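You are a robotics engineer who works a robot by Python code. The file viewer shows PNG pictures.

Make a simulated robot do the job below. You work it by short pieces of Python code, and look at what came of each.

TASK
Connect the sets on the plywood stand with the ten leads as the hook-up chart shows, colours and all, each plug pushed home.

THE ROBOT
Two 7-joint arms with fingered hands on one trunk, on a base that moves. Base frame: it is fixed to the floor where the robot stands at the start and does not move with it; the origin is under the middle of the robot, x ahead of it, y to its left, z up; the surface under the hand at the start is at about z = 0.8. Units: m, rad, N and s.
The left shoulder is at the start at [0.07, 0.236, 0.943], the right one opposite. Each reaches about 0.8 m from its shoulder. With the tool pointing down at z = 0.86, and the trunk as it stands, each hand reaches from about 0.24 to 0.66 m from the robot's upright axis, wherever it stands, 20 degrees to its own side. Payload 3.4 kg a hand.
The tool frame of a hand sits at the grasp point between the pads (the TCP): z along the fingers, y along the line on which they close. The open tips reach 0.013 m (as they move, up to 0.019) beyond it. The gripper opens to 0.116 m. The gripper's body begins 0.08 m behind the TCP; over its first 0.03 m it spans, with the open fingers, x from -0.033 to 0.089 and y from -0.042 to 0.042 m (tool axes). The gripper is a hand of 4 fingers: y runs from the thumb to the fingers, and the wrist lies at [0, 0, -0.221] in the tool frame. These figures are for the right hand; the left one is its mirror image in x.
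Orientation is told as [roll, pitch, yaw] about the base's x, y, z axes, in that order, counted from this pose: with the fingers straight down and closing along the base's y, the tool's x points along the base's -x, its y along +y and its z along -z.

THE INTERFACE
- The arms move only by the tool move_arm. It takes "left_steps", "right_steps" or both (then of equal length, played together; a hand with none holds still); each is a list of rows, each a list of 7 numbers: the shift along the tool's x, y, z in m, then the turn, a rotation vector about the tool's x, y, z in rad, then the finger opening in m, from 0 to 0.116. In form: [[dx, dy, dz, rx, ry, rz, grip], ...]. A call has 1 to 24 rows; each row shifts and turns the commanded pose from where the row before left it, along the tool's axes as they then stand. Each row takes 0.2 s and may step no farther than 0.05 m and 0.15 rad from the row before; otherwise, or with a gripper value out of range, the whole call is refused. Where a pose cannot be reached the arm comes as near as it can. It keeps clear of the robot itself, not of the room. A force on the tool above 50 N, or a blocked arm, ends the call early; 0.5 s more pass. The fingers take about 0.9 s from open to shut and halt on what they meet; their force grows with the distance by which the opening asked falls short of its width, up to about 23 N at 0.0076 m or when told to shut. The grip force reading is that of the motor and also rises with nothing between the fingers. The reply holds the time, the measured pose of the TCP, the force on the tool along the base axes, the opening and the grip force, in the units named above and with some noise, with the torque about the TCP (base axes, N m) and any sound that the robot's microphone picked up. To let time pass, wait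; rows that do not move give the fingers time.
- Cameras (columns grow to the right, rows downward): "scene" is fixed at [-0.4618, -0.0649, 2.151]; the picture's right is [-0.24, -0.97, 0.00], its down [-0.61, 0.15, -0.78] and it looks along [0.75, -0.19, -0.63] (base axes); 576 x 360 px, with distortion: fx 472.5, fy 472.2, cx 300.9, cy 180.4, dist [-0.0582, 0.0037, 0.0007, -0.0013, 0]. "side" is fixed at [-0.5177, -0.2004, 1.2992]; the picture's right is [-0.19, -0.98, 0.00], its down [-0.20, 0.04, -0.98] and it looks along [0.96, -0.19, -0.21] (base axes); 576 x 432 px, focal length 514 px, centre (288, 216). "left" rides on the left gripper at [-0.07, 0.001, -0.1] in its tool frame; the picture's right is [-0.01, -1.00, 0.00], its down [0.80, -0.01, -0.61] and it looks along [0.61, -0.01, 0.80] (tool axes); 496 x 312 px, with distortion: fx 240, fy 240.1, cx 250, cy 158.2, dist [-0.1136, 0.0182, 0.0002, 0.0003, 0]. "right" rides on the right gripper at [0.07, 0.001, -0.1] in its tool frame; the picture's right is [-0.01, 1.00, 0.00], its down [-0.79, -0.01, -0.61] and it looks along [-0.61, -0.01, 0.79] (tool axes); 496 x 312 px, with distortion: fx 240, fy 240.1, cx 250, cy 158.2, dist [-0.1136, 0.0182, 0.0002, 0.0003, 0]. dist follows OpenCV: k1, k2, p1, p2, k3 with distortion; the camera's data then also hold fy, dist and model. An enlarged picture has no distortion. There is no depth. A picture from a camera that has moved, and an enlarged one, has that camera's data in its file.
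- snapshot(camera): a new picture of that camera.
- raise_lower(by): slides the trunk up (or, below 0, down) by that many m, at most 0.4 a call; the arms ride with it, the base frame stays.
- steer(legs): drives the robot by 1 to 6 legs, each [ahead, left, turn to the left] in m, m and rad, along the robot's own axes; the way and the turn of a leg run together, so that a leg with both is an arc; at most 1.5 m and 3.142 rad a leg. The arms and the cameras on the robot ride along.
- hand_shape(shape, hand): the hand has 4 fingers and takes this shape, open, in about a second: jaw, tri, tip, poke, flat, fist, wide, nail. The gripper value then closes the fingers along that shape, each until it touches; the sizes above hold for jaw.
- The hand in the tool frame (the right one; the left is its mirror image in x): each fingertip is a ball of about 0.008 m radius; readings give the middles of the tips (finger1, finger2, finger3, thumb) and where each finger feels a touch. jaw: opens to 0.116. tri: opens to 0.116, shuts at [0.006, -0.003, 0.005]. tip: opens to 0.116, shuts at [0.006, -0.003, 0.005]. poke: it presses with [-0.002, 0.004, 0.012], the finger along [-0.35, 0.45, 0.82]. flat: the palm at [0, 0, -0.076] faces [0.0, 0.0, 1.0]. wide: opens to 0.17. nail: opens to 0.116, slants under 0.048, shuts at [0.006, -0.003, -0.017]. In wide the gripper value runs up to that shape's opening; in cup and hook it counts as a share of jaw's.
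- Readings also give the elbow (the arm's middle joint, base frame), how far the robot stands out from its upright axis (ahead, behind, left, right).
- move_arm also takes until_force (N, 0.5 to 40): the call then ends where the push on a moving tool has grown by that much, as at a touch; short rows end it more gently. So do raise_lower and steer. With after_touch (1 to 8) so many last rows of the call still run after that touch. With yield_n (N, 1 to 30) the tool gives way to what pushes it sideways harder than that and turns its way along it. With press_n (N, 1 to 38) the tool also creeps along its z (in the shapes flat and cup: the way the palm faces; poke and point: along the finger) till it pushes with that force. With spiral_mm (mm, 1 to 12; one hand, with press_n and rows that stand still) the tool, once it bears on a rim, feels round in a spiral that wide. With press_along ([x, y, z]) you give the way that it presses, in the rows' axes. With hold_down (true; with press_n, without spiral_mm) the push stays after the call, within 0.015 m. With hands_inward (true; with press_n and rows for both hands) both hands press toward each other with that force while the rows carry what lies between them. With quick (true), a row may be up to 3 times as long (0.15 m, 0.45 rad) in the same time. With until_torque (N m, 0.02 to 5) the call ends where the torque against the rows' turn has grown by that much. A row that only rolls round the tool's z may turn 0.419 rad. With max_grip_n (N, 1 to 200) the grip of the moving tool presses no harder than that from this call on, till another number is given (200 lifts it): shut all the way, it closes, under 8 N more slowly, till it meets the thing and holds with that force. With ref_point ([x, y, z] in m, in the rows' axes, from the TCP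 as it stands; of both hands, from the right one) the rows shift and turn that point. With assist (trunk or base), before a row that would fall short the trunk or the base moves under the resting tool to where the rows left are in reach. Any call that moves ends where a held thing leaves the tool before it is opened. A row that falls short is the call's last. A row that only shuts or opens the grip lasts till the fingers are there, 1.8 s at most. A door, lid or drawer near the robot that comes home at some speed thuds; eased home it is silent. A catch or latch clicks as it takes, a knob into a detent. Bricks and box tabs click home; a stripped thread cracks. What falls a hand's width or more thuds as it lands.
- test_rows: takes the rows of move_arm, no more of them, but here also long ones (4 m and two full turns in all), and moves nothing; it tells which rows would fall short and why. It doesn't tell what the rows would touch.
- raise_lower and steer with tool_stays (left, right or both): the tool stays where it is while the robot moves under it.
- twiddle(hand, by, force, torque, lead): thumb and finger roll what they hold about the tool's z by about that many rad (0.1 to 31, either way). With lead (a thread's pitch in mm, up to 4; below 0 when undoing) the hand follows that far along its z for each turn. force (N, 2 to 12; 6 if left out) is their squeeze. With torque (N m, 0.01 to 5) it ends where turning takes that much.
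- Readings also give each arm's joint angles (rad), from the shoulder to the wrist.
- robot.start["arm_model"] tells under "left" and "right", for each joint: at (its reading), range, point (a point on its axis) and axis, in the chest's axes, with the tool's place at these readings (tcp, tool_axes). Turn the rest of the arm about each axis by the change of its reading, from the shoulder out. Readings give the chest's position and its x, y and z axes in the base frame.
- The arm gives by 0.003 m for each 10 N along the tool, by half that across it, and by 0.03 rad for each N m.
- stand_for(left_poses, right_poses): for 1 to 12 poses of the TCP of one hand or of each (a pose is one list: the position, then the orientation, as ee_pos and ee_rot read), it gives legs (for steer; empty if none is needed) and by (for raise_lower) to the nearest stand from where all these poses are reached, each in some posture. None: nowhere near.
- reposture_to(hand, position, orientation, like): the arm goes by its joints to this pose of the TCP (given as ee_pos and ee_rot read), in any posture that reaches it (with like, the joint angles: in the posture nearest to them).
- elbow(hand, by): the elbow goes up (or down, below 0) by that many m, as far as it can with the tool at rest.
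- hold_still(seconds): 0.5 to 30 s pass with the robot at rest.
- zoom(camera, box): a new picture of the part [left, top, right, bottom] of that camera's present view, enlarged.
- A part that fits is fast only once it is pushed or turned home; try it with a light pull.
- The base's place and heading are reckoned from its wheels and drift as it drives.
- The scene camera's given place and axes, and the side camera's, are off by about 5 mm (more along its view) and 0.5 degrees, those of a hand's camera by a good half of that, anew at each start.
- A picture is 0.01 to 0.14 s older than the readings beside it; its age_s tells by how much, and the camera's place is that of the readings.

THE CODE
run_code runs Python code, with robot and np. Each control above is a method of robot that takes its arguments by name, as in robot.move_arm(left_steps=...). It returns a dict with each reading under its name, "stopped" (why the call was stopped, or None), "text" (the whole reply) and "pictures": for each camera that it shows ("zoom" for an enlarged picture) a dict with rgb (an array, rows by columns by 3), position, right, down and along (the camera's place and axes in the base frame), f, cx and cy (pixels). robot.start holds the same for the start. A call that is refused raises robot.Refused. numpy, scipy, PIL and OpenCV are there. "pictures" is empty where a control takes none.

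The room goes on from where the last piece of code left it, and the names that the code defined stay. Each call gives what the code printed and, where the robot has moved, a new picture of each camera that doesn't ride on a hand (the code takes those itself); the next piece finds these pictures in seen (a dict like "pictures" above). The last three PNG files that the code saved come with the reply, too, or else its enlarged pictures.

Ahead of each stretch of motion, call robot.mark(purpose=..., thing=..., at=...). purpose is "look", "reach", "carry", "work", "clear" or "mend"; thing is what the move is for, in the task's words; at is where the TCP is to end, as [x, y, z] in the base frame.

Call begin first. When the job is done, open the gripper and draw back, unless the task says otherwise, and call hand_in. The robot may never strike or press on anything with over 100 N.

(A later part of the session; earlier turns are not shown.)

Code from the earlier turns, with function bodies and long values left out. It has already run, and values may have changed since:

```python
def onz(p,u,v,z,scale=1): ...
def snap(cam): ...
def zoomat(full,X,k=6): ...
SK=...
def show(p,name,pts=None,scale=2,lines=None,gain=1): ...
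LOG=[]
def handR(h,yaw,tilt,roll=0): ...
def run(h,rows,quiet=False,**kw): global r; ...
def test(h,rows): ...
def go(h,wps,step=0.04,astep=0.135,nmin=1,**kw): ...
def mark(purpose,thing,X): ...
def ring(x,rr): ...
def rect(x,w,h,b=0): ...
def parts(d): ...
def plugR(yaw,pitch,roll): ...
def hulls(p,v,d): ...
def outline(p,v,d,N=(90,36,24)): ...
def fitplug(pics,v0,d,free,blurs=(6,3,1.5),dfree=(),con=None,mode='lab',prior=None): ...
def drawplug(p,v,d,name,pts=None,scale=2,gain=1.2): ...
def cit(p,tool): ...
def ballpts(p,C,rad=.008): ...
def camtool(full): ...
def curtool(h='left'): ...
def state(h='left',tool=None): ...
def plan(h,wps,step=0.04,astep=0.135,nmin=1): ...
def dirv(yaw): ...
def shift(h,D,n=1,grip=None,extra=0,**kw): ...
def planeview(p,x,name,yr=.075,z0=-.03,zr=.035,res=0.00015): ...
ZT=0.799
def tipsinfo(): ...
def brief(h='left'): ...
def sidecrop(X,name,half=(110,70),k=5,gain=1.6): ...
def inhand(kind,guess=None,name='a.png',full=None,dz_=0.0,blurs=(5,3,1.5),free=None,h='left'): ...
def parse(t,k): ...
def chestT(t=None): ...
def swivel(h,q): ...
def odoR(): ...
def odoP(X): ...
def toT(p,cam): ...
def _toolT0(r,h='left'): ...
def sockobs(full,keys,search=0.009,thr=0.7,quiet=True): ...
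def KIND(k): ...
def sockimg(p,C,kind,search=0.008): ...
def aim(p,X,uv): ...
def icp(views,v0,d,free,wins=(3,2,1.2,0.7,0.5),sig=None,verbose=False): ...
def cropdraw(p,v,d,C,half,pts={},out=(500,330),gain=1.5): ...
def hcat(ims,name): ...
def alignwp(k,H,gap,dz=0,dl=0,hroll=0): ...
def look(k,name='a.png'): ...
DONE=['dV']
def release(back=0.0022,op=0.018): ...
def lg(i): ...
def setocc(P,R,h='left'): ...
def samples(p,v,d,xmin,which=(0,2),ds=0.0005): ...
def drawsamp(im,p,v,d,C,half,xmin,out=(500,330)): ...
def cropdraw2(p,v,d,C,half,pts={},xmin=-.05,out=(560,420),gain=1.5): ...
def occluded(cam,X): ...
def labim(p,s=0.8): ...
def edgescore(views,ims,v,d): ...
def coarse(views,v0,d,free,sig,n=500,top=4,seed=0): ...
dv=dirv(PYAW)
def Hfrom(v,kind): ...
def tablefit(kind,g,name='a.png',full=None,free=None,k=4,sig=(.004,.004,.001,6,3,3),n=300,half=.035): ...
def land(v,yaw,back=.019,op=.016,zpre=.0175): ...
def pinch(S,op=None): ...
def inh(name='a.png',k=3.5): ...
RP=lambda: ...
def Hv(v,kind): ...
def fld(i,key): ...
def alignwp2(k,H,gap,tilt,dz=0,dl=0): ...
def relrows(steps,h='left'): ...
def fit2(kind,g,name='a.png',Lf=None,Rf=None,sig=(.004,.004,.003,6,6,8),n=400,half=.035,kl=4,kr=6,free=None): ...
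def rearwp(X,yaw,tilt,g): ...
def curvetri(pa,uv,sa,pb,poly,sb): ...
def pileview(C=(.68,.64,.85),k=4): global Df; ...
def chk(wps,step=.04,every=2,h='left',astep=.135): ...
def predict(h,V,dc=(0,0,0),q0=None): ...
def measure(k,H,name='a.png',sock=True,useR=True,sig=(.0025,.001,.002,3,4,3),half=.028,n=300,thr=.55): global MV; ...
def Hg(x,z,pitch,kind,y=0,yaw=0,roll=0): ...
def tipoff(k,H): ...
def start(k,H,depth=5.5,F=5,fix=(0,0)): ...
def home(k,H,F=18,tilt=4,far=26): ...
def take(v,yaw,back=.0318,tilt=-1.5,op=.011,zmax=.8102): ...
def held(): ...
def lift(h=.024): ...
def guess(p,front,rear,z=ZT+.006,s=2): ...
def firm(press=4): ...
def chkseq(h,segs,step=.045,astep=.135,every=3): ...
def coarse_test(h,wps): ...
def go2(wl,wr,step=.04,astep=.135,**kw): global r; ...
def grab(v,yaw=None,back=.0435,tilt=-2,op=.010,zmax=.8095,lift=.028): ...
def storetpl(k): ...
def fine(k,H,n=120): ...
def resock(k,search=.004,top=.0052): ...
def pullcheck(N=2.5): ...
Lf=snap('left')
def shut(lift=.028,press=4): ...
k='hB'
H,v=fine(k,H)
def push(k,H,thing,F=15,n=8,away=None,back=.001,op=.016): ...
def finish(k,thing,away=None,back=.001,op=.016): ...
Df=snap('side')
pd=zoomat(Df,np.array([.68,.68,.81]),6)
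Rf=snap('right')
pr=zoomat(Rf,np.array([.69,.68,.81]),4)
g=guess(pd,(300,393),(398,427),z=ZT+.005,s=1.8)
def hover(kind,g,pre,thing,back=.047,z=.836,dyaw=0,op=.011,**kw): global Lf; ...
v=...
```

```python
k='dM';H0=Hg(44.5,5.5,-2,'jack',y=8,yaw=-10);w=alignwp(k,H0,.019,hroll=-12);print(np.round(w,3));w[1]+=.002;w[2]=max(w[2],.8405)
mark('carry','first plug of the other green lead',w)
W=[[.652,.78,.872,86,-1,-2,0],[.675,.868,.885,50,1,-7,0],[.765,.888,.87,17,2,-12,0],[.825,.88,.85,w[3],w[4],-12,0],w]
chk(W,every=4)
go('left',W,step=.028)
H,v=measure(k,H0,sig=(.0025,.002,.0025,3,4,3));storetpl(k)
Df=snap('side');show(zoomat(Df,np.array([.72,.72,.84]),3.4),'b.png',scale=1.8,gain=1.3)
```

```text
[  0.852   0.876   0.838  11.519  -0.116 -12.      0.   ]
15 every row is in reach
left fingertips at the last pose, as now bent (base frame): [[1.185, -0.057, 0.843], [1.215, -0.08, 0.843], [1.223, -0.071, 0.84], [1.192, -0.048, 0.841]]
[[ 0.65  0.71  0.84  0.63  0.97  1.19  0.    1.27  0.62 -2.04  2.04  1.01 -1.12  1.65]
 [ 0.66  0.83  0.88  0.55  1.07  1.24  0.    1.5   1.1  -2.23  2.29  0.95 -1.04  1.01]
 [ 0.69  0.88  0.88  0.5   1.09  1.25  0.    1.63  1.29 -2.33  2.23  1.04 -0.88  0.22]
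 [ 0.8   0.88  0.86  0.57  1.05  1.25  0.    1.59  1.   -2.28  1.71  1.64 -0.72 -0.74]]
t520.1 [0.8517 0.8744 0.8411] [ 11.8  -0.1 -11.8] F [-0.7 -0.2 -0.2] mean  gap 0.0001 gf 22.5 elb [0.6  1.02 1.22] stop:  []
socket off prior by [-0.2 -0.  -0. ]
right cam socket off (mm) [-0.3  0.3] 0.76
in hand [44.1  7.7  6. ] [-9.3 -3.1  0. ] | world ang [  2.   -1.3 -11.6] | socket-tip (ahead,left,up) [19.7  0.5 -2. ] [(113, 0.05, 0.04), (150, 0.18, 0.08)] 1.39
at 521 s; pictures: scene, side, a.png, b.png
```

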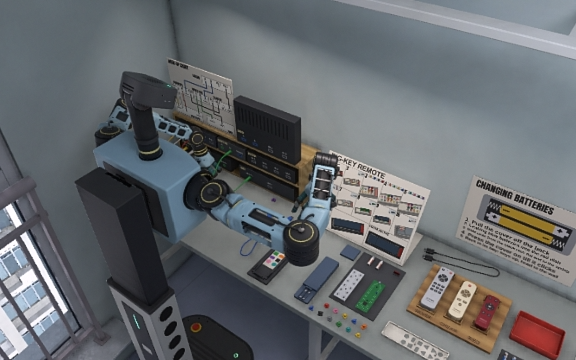

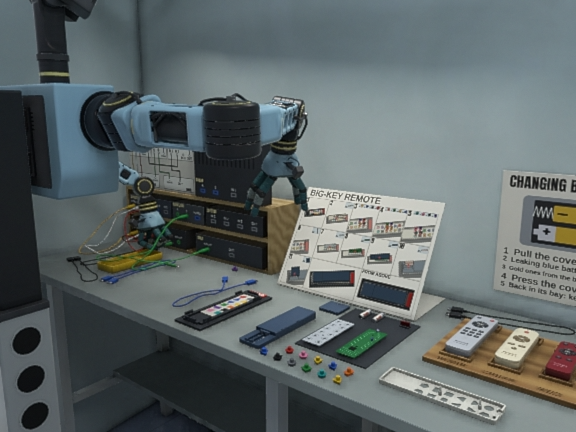

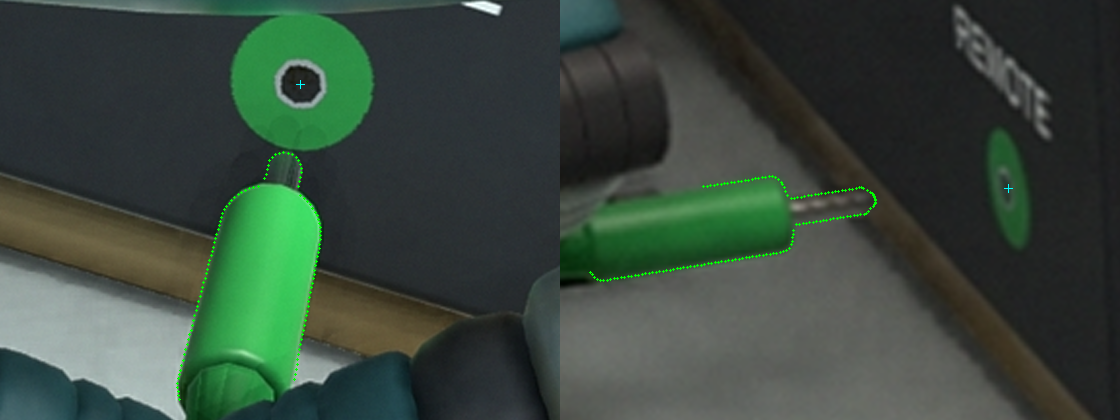

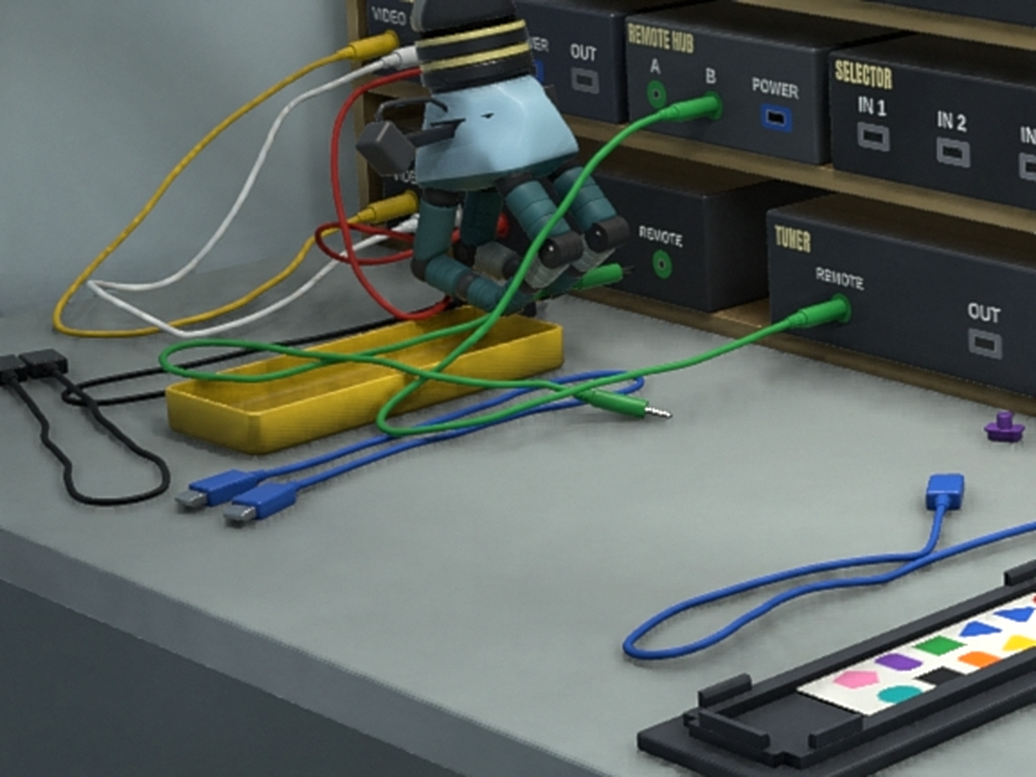

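```python
def lineup(k,H,thing,hroll=0,depth=3.5,F=3,fix=(0,.3),lim=2.2):
    mark('work',thing,SK[k]-dv*.045)
    go('left',[alignwp(k,H,.004,hroll=hroll)],step=.008,astep=.05)
    H,v=fine(k,H);o,_=tipoff(k,H)
    if abs(o[1])<lim and abs(o[2])<lim:
        o=start(k,H,depth=depth,F=F,fix=fix);look(k,'b.png')
    return H
H=lineup(k,H,'first plug of the other green lead',hroll=-12)
```

```text
t522.8 [0.8671 0.8748 0.8384] [ 10.6   1.2 -12.2] F [-0.5  0.5  0.3] mean  gap 0.0001 gf 22.7 elb [0.61 1.02 1.22] stop:  []
socket re-found, moved [ 0.4 -0.9  0.8] 0.95
in hand [43.7  7.7  5.8] [-9.3 -3.4  0. ] | world ang [  1.   -0.2 -11.8] | socket-tip (ahead,left,up) [5.  0.6 0. ] [(115, 0.05, 0.0), (143, 0.18, 0.06)] 1.47
before start [5.  0.6 0. ] -0.2
t524.2 [0.8738 0.8755 0.8382] [ 10.6   1.2 -12. ] F [-1.6 -0.6 -0.9] mean  gap 0.0001 gf 9.6 elb [0.61 1.01 1.21] stop:  []
after start [-1.6  0.   0.2] -0.2
   tips [[-0.0196, 0.0055, -0.0172], [0.0197, 0.0059, -0.017], [0.019, -0.0051, -0.0166], [-0.02, -0.0054, -0.0173]] touch None
at 524 s; pictures: scene, side, a.png, b.png
```

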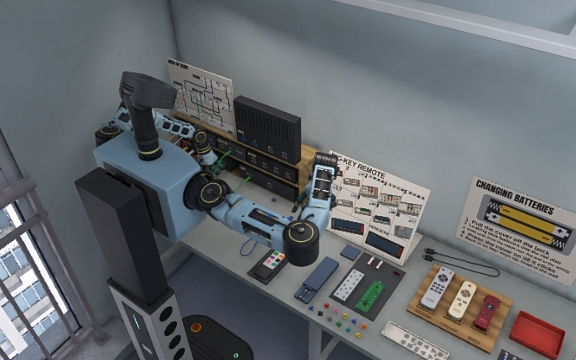

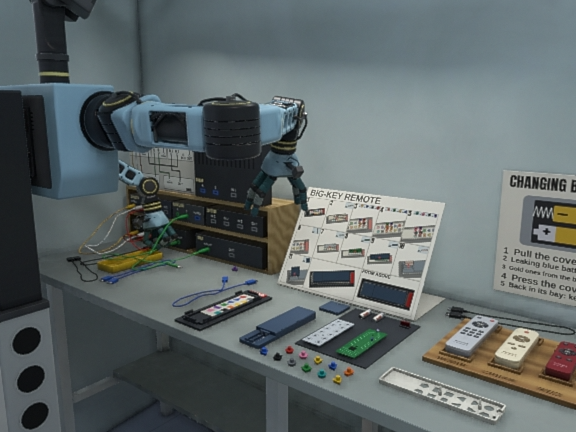

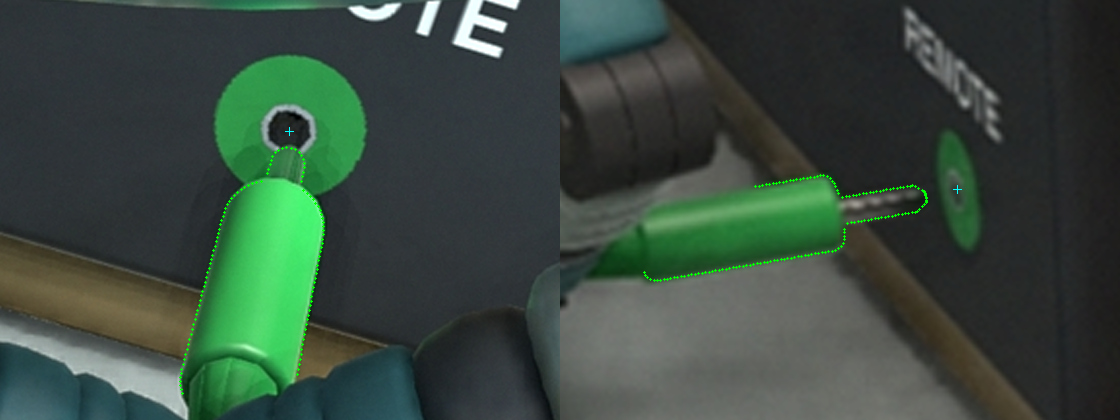

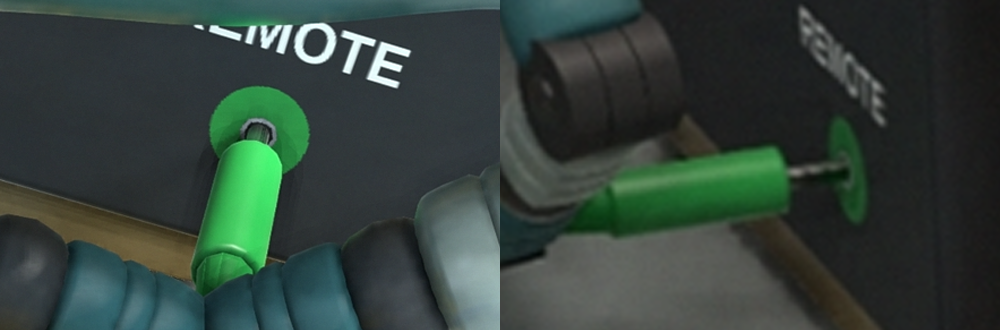

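```python
push(k,H,'first plug of the other green lead',op=.014)
Df=snap('side');pd=zoomat(Df,np.array([.75,.75,.81]),7);show(pd,'b.png',scale=1.8,gain=1.3)
Rf=snap('right');pr=zoomat(Rf,np.array([.76,.75,.81]),5);show(pr,'a.png',scale=2,gain=1.3)
```

```text
t526.3 [0.8878 0.8759 0.8382] [ 10.5   1.3 -12.2] F [-14.3   0.3   0.2] mean  gap 0.0001 gf 21.7 elb [0.62 1.   1.21] stop:  ['heard: snap']
(array([-15.764 ,   0.0117,  -0.0664]), np.float64(-0.03418428298170514))
pull 1.5 N, hand back 2.6 mm []
at 532 s; pictures: scene, side, c.png, b.png, a.png
```

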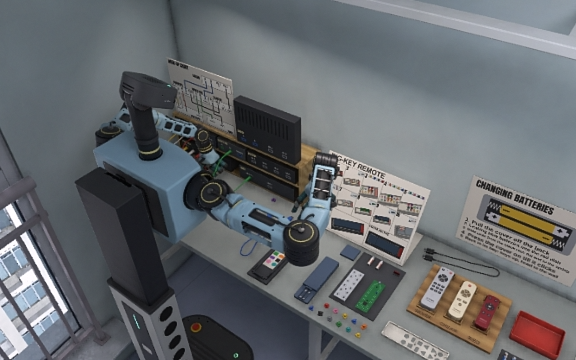

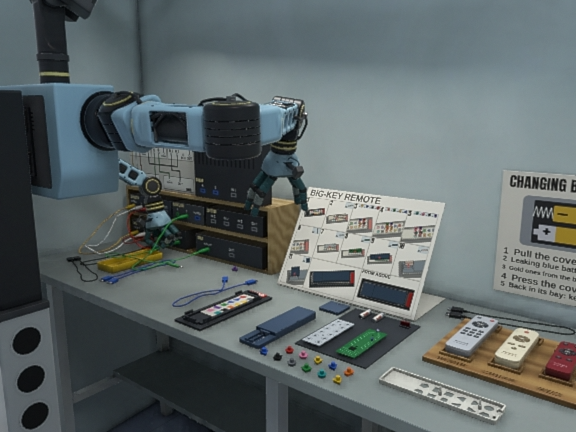

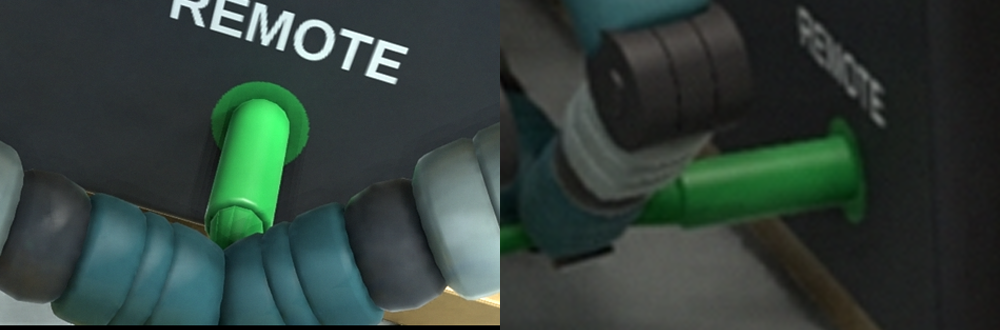

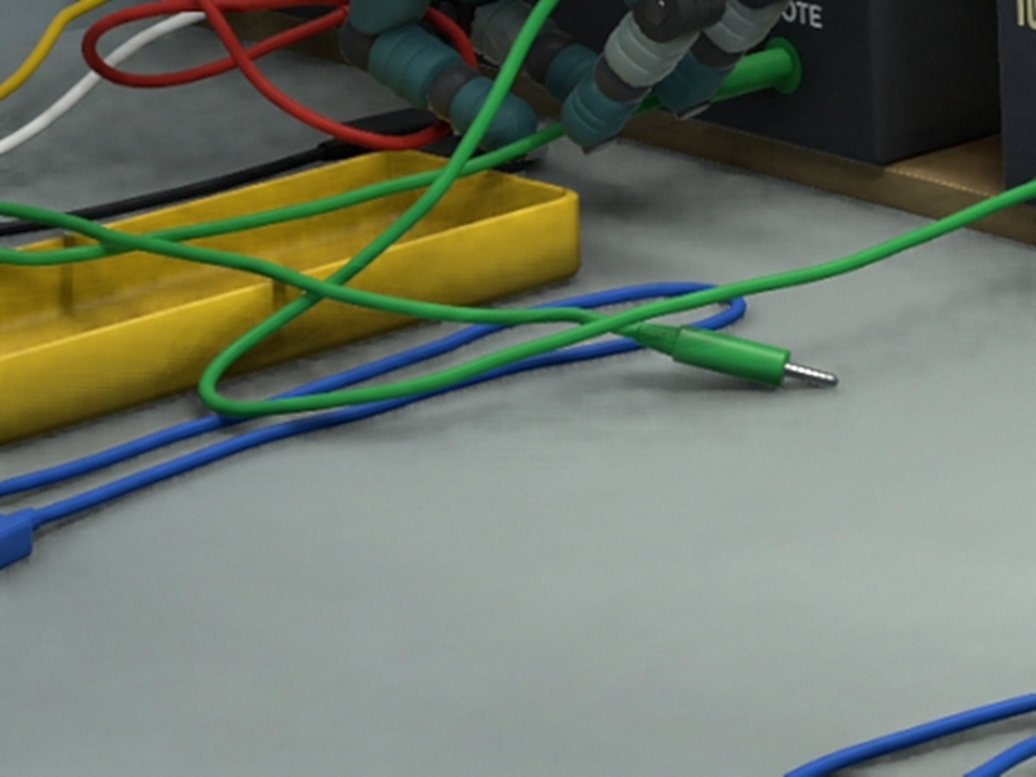

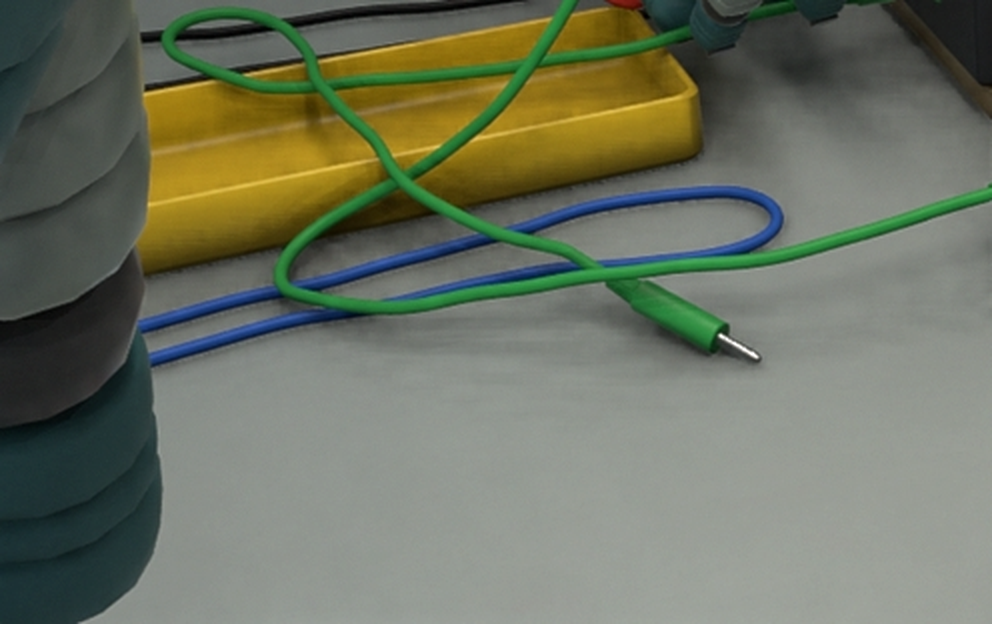

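```python
polyB=[(0,210),(60,222),(130,240),(200,254),(265,268),(325,289),(400,305),(480,316),(560,315),(590,318),(640,333),(680,345),(785,367)]
for uv in [(305,50),(320,85),(345,113),(375,140),(400,180),(450,212),(510,237),(560,248),(590,265),(635,293),(720,337)]:
    X,e=curvetri(pr,uv,2,pd,polyB,1.8);print('B',uv,np.round(X,4),np.round(e[0],4))
polyA=[(545,0),(500,90),(460,160),(400,230),(325,285),(250,335),(208,385),(225,407),(300,403),(400,388),(500,355),(600,326),(720,292),(850,262),(1036,192)]
for uv in [(568,5),(530,65),(480,122),(400,180),(330,220),(283,275),(320,300),(400,305),(500,288),(600,273),(750,260),(880,225)]:
    X,e=curvetri(pr,uv,2,pd,polyA,1.8);print('A',uv,np.round(X,4),np.round(e[0],4))
print('tray',onz(pr,698,92,.824,2),onz(pr,150,207,.824,2),onz(pr,145,97,.824,2))
```

```text
B (305, 50) [0.7288 0.9128 0.8263] 0.0001
B (320, 85) [0.7298 0.8834 0.8269] 0.0002
B (345, 113) [0.7343 0.8603 0.8269] 0.0
B (375, 140) [0.7402 0.8417 0.8254] 0.0001
B (400, 180) [0.7433 0.8161 0.8237] 0.0001
B (450, 212) [0.754  0.7967 0.8207] 0.0
B (510, 237) [0.7676 0.7795 0.8186] 0.0001
B (560, 248) [0.7798 0.769  0.8178] 0.0001
B (590, 265) [0.7861 0.7597 0.8158] 0.0001
B (635, 293) [0.7955 0.747  0.8112] 0.0001
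B (720, 337) [0.8138 0.727  0.8043] 0.0005
A (568, 5) [0.8003 0.8189 0.8675] 0.0
A (530, 65) [0.7865 0.8184 0.8514] 0.0
A (480, 122) [0.7697 0.8218 0.8348] 0.0
A (400, 180) [0.746  0.86   0.8019] 0.0
A (330, 220) [0.7218 0.8327 0.8066] 0.0001
A (283, 275) [0.7047 0.8083 0.8045] 0.0001
A (320, 300) [0.7126 0.7807 0.8096] 0.0001
A (400, 305) [0.7325 0.7563 0.8167] 0.0001
A (500, 288) [0.7591 0.7468 0.8212] 0.0001
A (600, 273) [0.7854 0.7376 0.8249] 0.0001
A (750, 260) [0.8232 0.7184 0.8309] 0.0001
A (880, 225) [0.8614 0.7214 0.832 ] 0.0
tray [0.8389 0.8388 0.824 ] [0.674  0.8269 0.824 ] [0.6784 0.902  0.824 ]
at 532 s; pictures: none, as the robot has not moved
```

```python
mark('reach','second plug of the other green lead',[.783,.763,.821])
W=[[.875,.877,.856,10,1,-12,.014],[.80,.888,.885,4,0,-8,.013],[.755,.845,.90,-18,-2,-2,.012],[.772,.778,.878,-44,-5,0,.012],[.779,.768,.852,-47,-6,0,.012]]
chk(W,every=4)
go('left',W,step=.03,max_grip_n=22)
Lf=snap('left');show(Lf,'a.png',scale=2)
Rf=snap('right')
v=fit2('jack',[.8138,.727,.8045,-47,-13,0],name='b.png',Lf=Lf,Rf=Rf,sig=(.003,.003,.002,5,4,3),n=300)
```

```text
11 every row is in reach
left fingertips at the last pose, as now bent (base frame): [[1.082, -0.05, 0.857], [1.078, -0.088, 0.854], [1.108, -0.091, 0.853], [1.113, -0.053, 0.858]]
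[[ 0.88  0.88  0.86  0.61  1.02  1.22  0.    1.37  0.81 -1.98  1.32  1.77 -0.87 -0.99]
 [ 0.76  0.87  0.9   0.56  1.06  1.26  0.    1.58  1.07 -2.12  1.91  1.45 -1.03 -0.9 ]
 [ 0.77  0.79  0.89  0.62  1.01  1.25  0.    1.56  0.8  -2.12  1.85  1.43 -1.1  -1.17]]
t534.9 [0.7778 0.7676 0.8514] [-46.8  -6.1  -0.3] F [-0.3 -0.1  0.2] mean  gap 0.0128 gf 0.0 elb [0.64 0.98 1.23] stop:  []
jack [  0.813    0.7279   0.8032 -52.4212 -16.1225   0.    ] [(122, 0.13, 0.09), (167, 0.22, 0.11)] 1.31
at 535 s; pictures: scene, side, a.png, b.png
```

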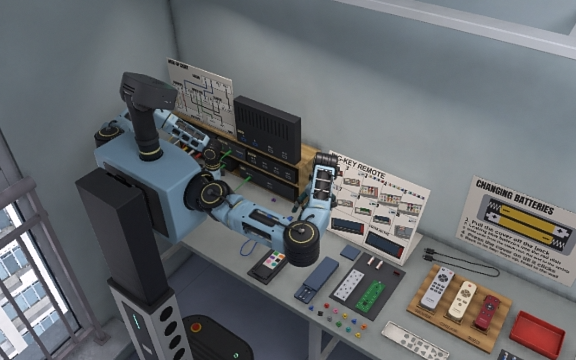

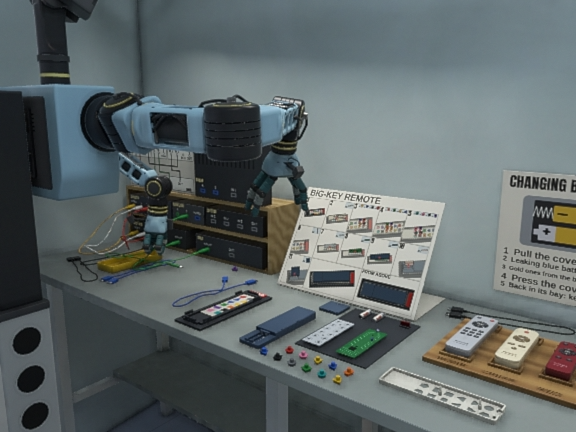

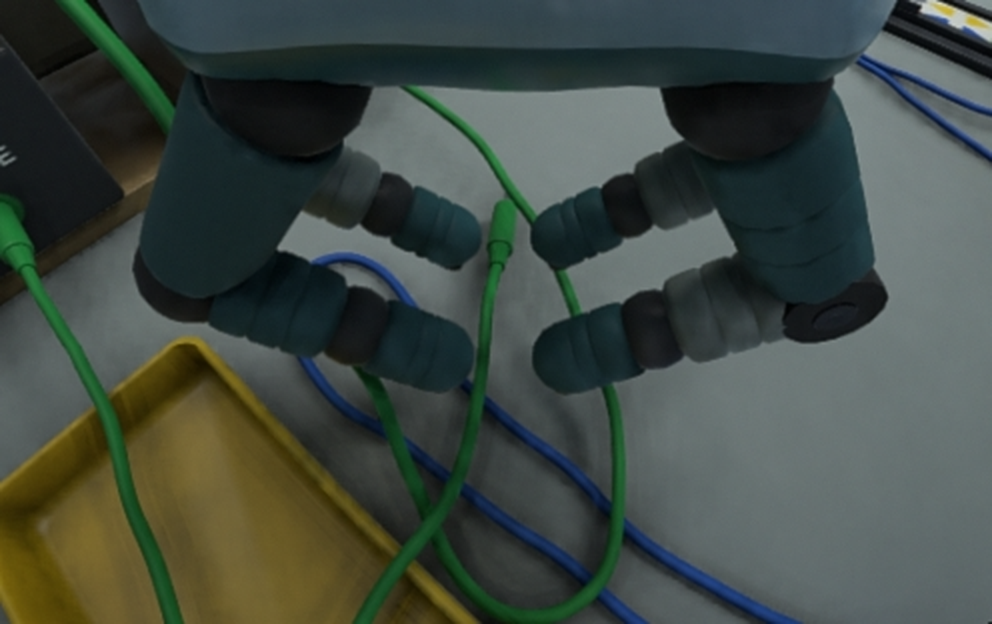

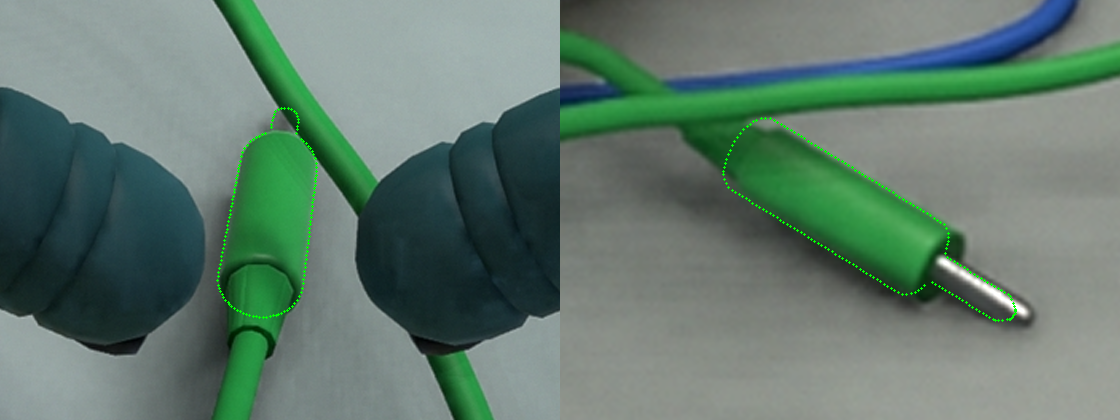

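```python
pr=zoomat(Rf,np.array([.76,.75,.81]),5);show(pr,'a.png',scale=2,gain=1.3)
polyL=[(497,265),(489,300),(484,340),(480,390),(470,440),(455,485),(430,527),(400,565),(365,615)]
for uv in [(400,180),(450,212),(480,226),(510,237),(535,243),(560,248),(590,265)]:
    X,e=curvetri(pr,uv,2,Lf,polyL,2);print('B',uv,np.round(X,4),np.round(e[0],4))
for uv in polyL[:6]: print(uv,np.round(onz(Lf,*uv,.818,2),4))
```

```text
B (400, 180) [0.7447 0.8336 0.8171] 0.0
B (450, 212) [0.755  0.8046 0.8185] 0.0
B (480, 226) [0.7618 0.7944 0.8176] 0.0
B (510, 237) [0.7688 0.7862 0.8166] 0.0001
B (535, 243) [0.7749 0.7787 0.8172] 0.0001
B (560, 248) [0.7807 0.7712 0.8182] 0.0
B (590, 265) [0.7871 0.762  0.816 ] 0.0001
(497, 265) [0.7889 0.7587 0.818 ]
(489, 300) [0.7812 0.7705 0.818 ]
(484, 340) [0.7723 0.782  0.818 ]
(480, 390) [0.7619 0.7944 0.818 ]
(470, 440) [0.7536 0.8066 0.818 ]
(455, 485) [0.7479 0.8179 0.818 ]
at 535 s; pictures: a.png
```

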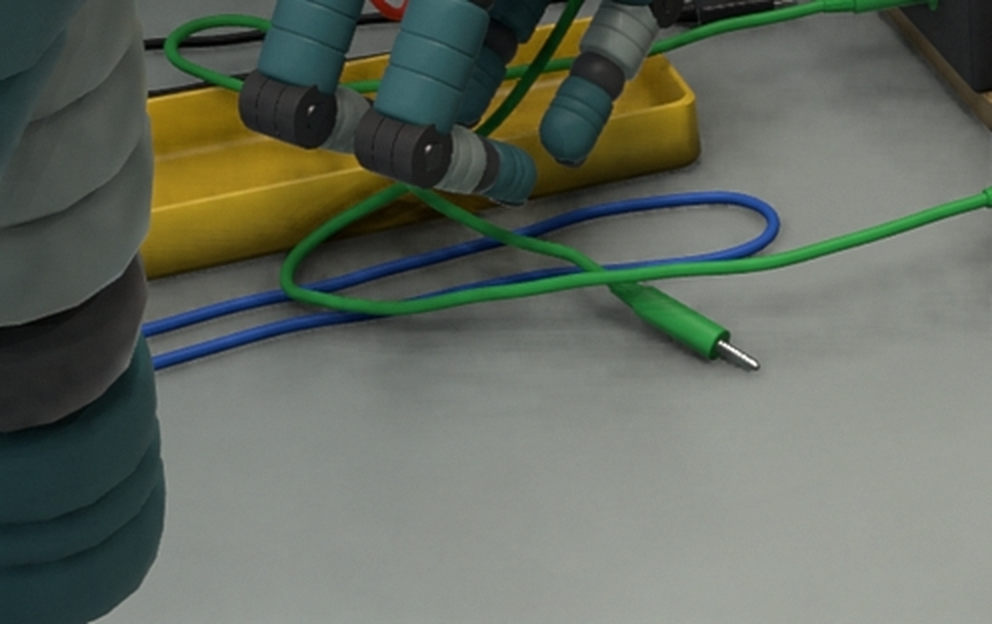

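```python
go('left',[[.785,.7645,.835,-52,-3,0,.011],[.786,.7635,.8195,-52.3,-2,0,.011]],step=.009,astep=.06,until_force=4)
tipsinfo();print(RP())
inh('a.png',1.8)
Rf=snap('right');pr=zoomat(Rf,np.array([.78,.77,.82]),6);show(pr,'b.png',scale=2,gain=1.3)
Df=snap('side');pd=zoomat(Df,np.array([.78,.77,.82]),10);show(pd,'c.png',scale=1.6,gain=1.3)
```

```text
t537.0 [0.7846 0.7631 0.8191] [-52.3  -2.1   0.2] F [ 0.3  0.  -0.3] mean  gap 0.0118 gf 0.0 elb [0.64 0.97 1.22] stop:  []
   tips [[-0.0192, 0.0145, -0.0172], [0.0191, 0.0139, -0.0182], [0.0186, -0.0137, -0.017], [-0.0194, -0.0143, -0.0175]] touch None
[0.7613 0.7932 0.8195]
at 537 s; pictures: scene, side, a.png, b.png, c.png
```

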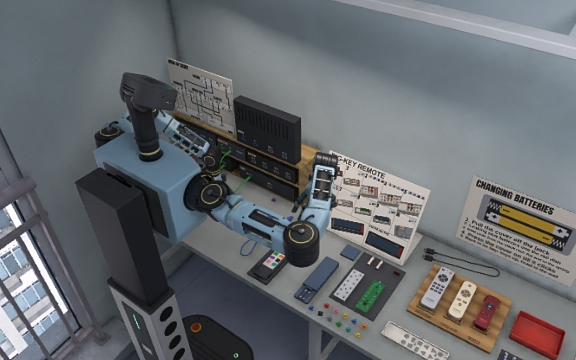

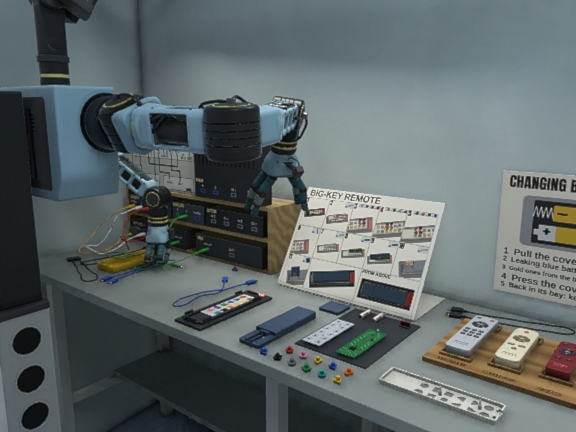

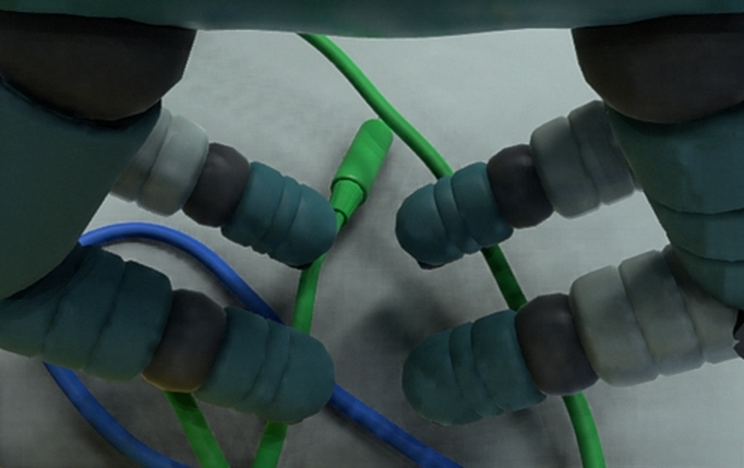

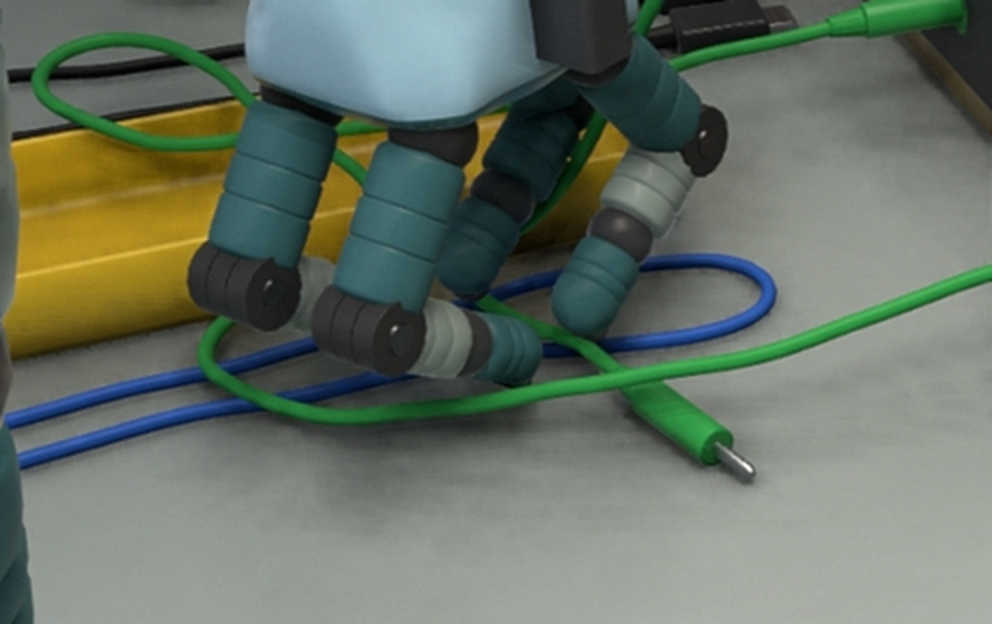

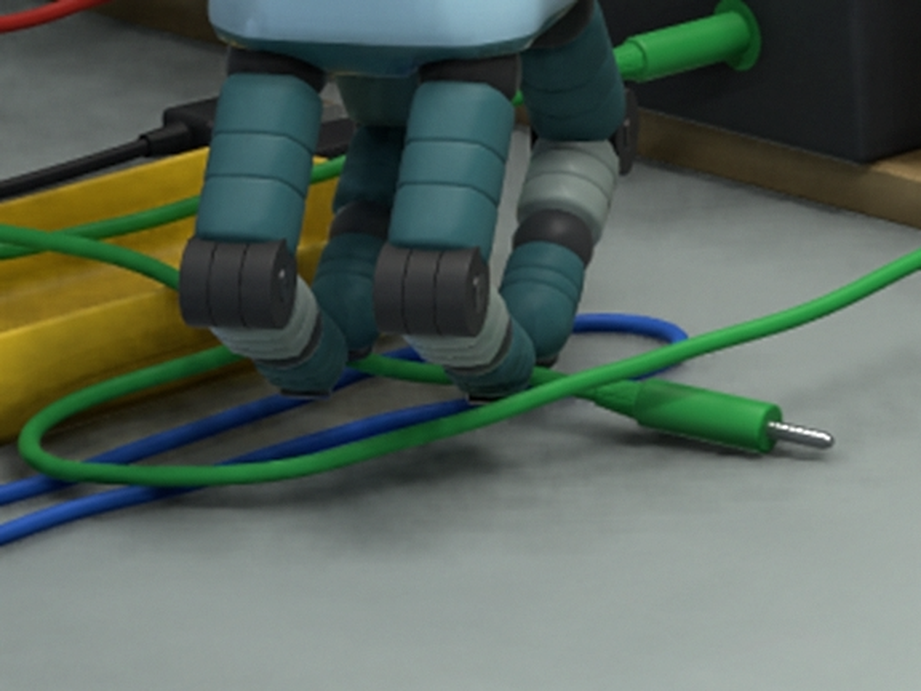

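```python
mark('mend','second plug of the other green lead',[.79,.77,.815])
go('left',[[.789,.7665,.829,-54,-2,0,.018]],step=.006,astep=.06)
Lf=snap('left');pl=zoomat(Lf,np.array([.785,.775,.815]),1.7);show(pl,'a.png',scale=2,gain=1.4)
Rf=snap('right');pr=zoomat(Rf,np.array([.78,.77,.82]),6);show(pr,'b.png',scale=2,gain=1.3)
Df=snap('side');pd=zoomat(Df,np.array([.78,.77,.82]),10);show(pd,'c.png',scale=1.6,gain=1.3)
```

```text
t538.2 [0.7895 0.7659 0.8296] [-54.4  -1.8   0.2] F [0.3 0.2 0.2] mean  gap 0.0172 gf 0.0 elb [0.64 0.98 1.22] stop:  []
at 538 s; pictures: scene, side, a.png, b.png, c.png
```

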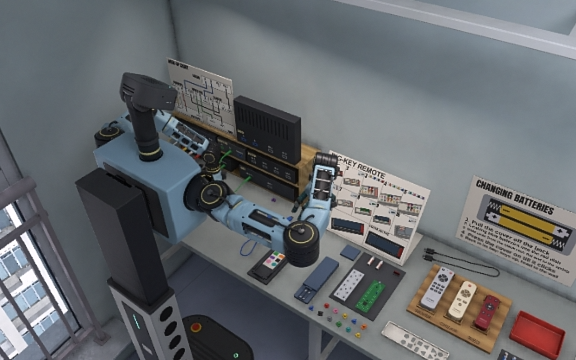

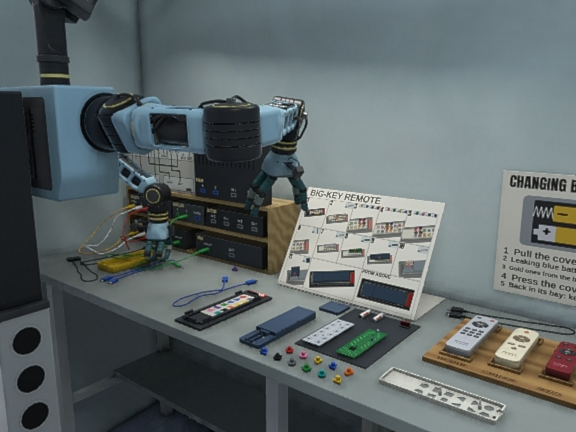

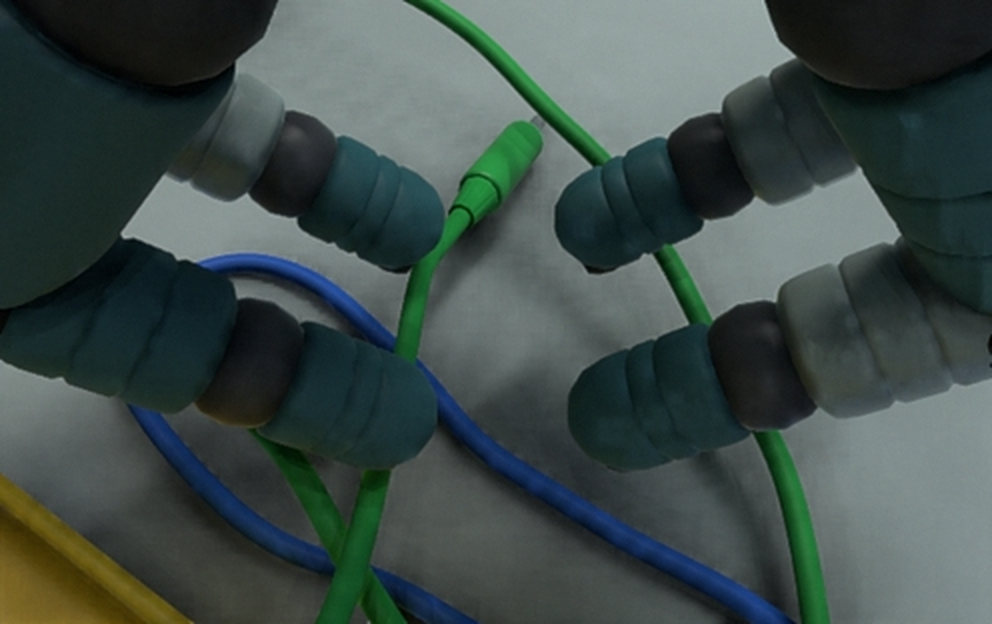

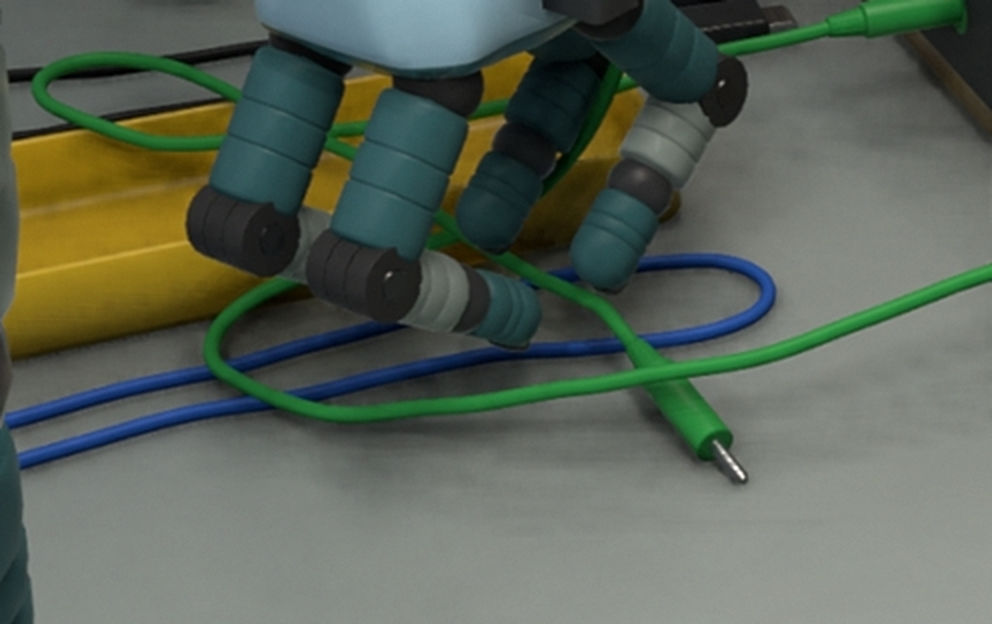

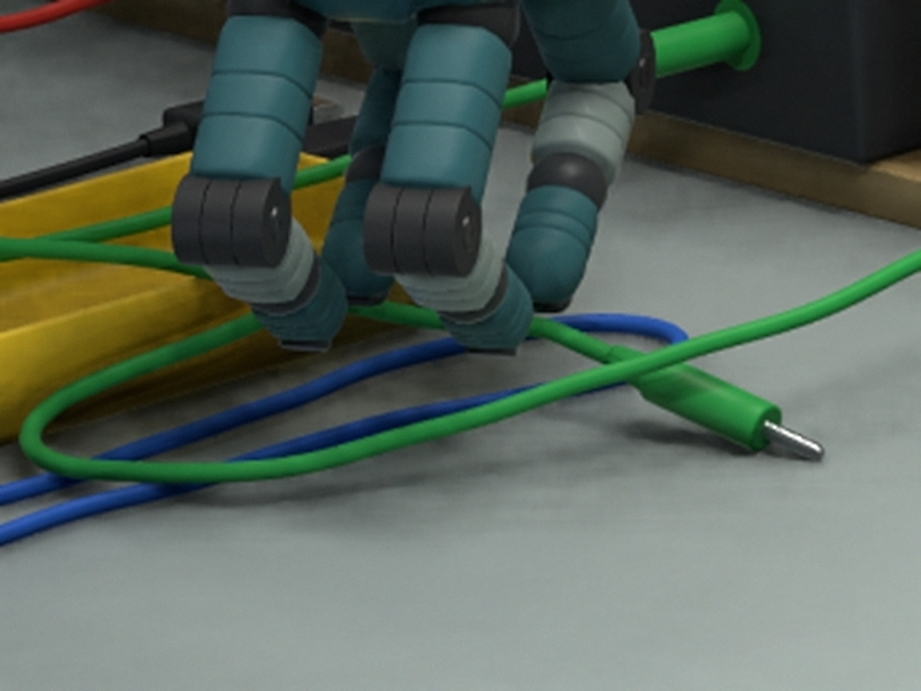

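```python
polyL=[(463,215),(440,250),(420,275),(408,340),(392,410),(375,480),(350,570),(335,620)]
for uv in [(335,148),(445,222),(505,260),(550,283),(595,303),(615,325),(633,346)]:
    X,e=curvetri(pr,uv,2,pl,polyL,2);print('B',uv,np.round(X,4),np.round(e[0],4))
v=fit2('jack',[.812,.728,.8045,-75,-20,0],name='b.png',Lf=Lf,Rf=Rf,sig=(.003,.003,.002,6,5,3),n=300)
print(state(),RP())
```

```text
B (335, 148) [0.7583 0.8315 0.8427] 0.0052
B (445, 222) [0.7751 0.8188 0.8226] 0.0
B (505, 260) [0.7857 0.8001 0.819 ] 0.0
B (550, 283) [0.7937 0.7862 0.8179] 0.0
B (595, 303) [0.7999 0.7642 0.822 ] 0.0005
B (615, 325) [0.803  0.7604 0.8172] 0.0007
B (633, 346) [0.8059 0.7568 0.8126] 0.0007
jack [  0.8122   0.7253   0.8054 -75.4606 -15.6529   0.    ] [(134, 0.18, 0.16), (125, 0.27, -0.17)] 1.14
(array([0.7895, 0.7659, 0.8296]), array([-54.3911,  -1.7654,   0.172 ])) [0.7674 0.7968 0.8298]
at 538 s; pictures: b.png
```

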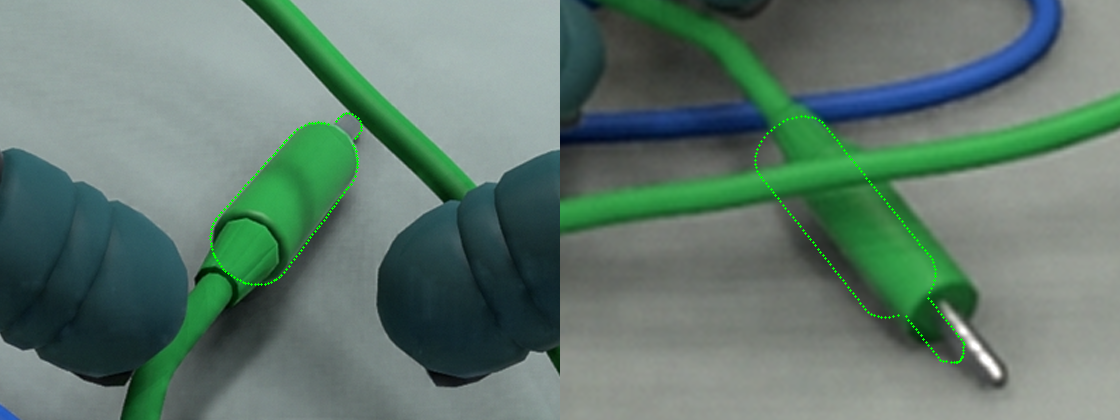

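```python
go('left',[[.7895,.766,.839,-55,-2,0,.018],[.800,.7665,.841,-63,-2,0,.026]],step=.008,astep=.07)
Lf=snap('left');pl=zoomat(Lf,np.array([.795,.775,.815]),1.7);show(pl,'a.png',scale=2,gain=1.4)
Rf=snap('right');pr=zoomat(Rf,np.array([.78,.77,.82]),6);show(pr,'b.png',scale=2,gain=1.3)
```

```text
t539.6 [0.7988 0.767  0.8415] [-62.8  -1.9  -0.3] F [ 0.  -1.1 -0.1] mean  gap 0.0246 gf 0.2 elb [0.64 0.98 1.23] stop:  []
at 540 s; pictures: scene, side, a.png, b.png
```

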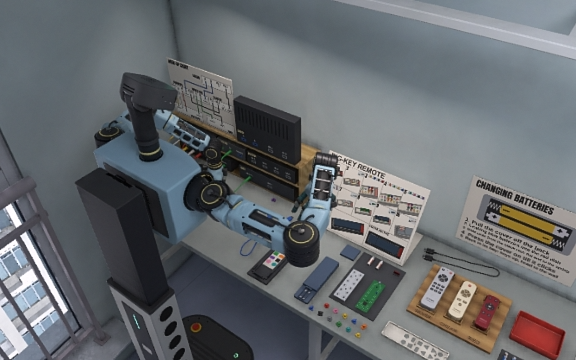

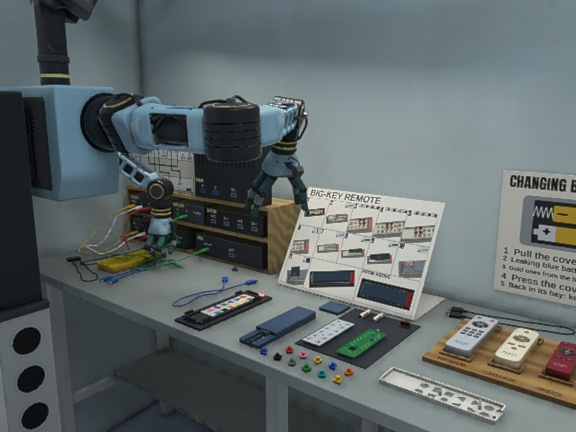

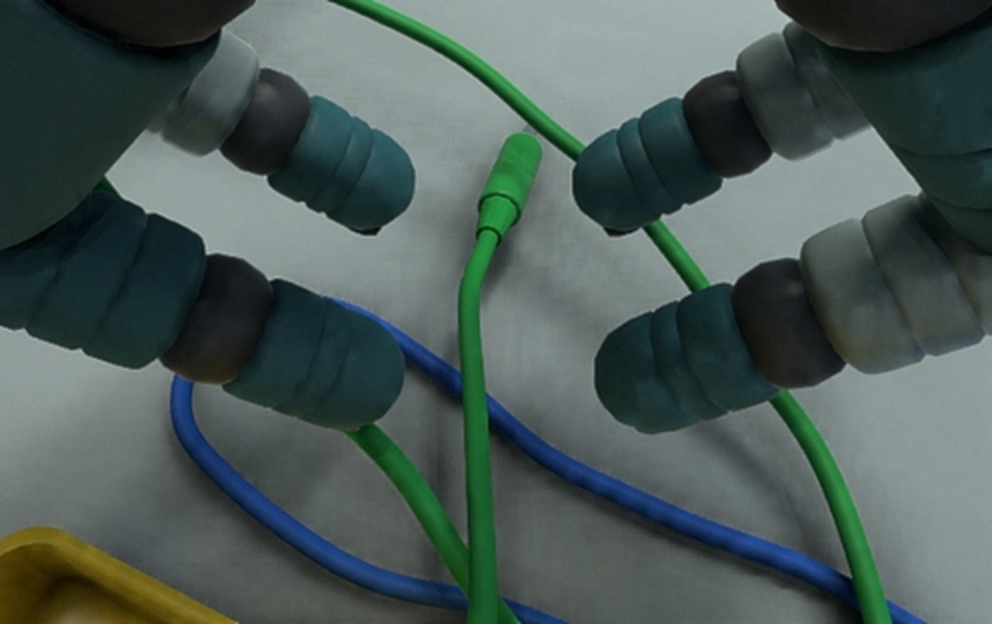

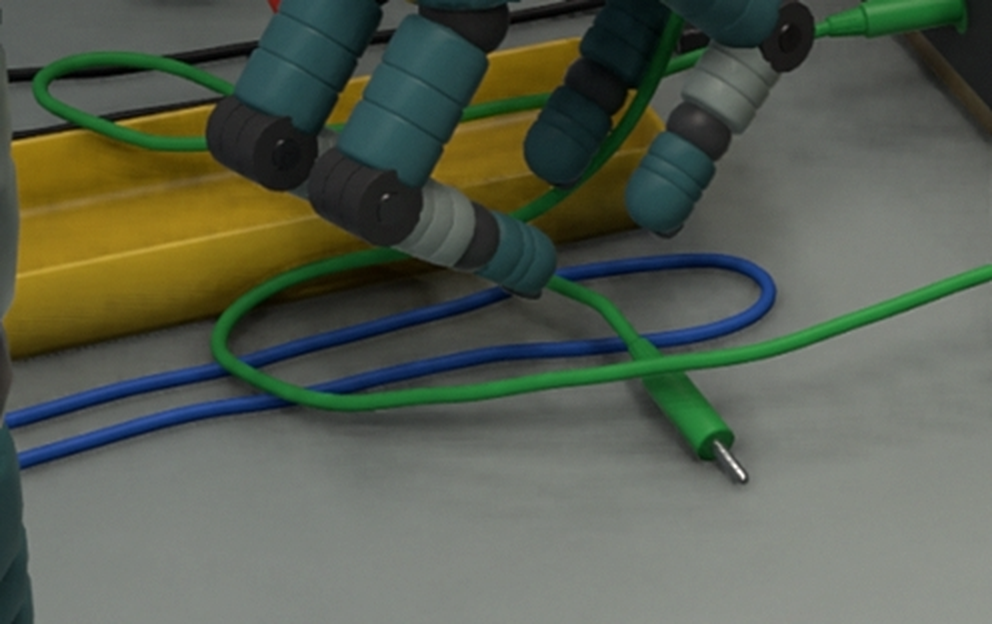

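```python
go('left',[[.8028,.7665,.8205,-64,-2,0,.022]],step=.008,astep=.07,until_force=4)
Lf=snap('left');pl=zoomat(Lf,np.array([.795,.775,.815]),1.7);show(pl,'a.png',scale=2,gain=1.4)
Rf=snap('right');pr=zoomat(Rf,np.array([.78,.77,.82]),6);show(pr,'b.png',scale=2,gain=1.3)
Df=snap('side');pd=zoomat(Df,np.array([.79,.77,.82]),12);show(pd,'c.png',scale=1.6,gain=1.3)
```

```text
t541.0 [0.804  0.7681 0.8216] [-63.7  -2.1   0.1] F [0.1 0.2 0.5] mean  gap 0.0217 gf 0.0 elb [0.64 0.97 1.21] stop:  []
at 541 s; pictures: scene, side, a.png, b.png, c.png
```

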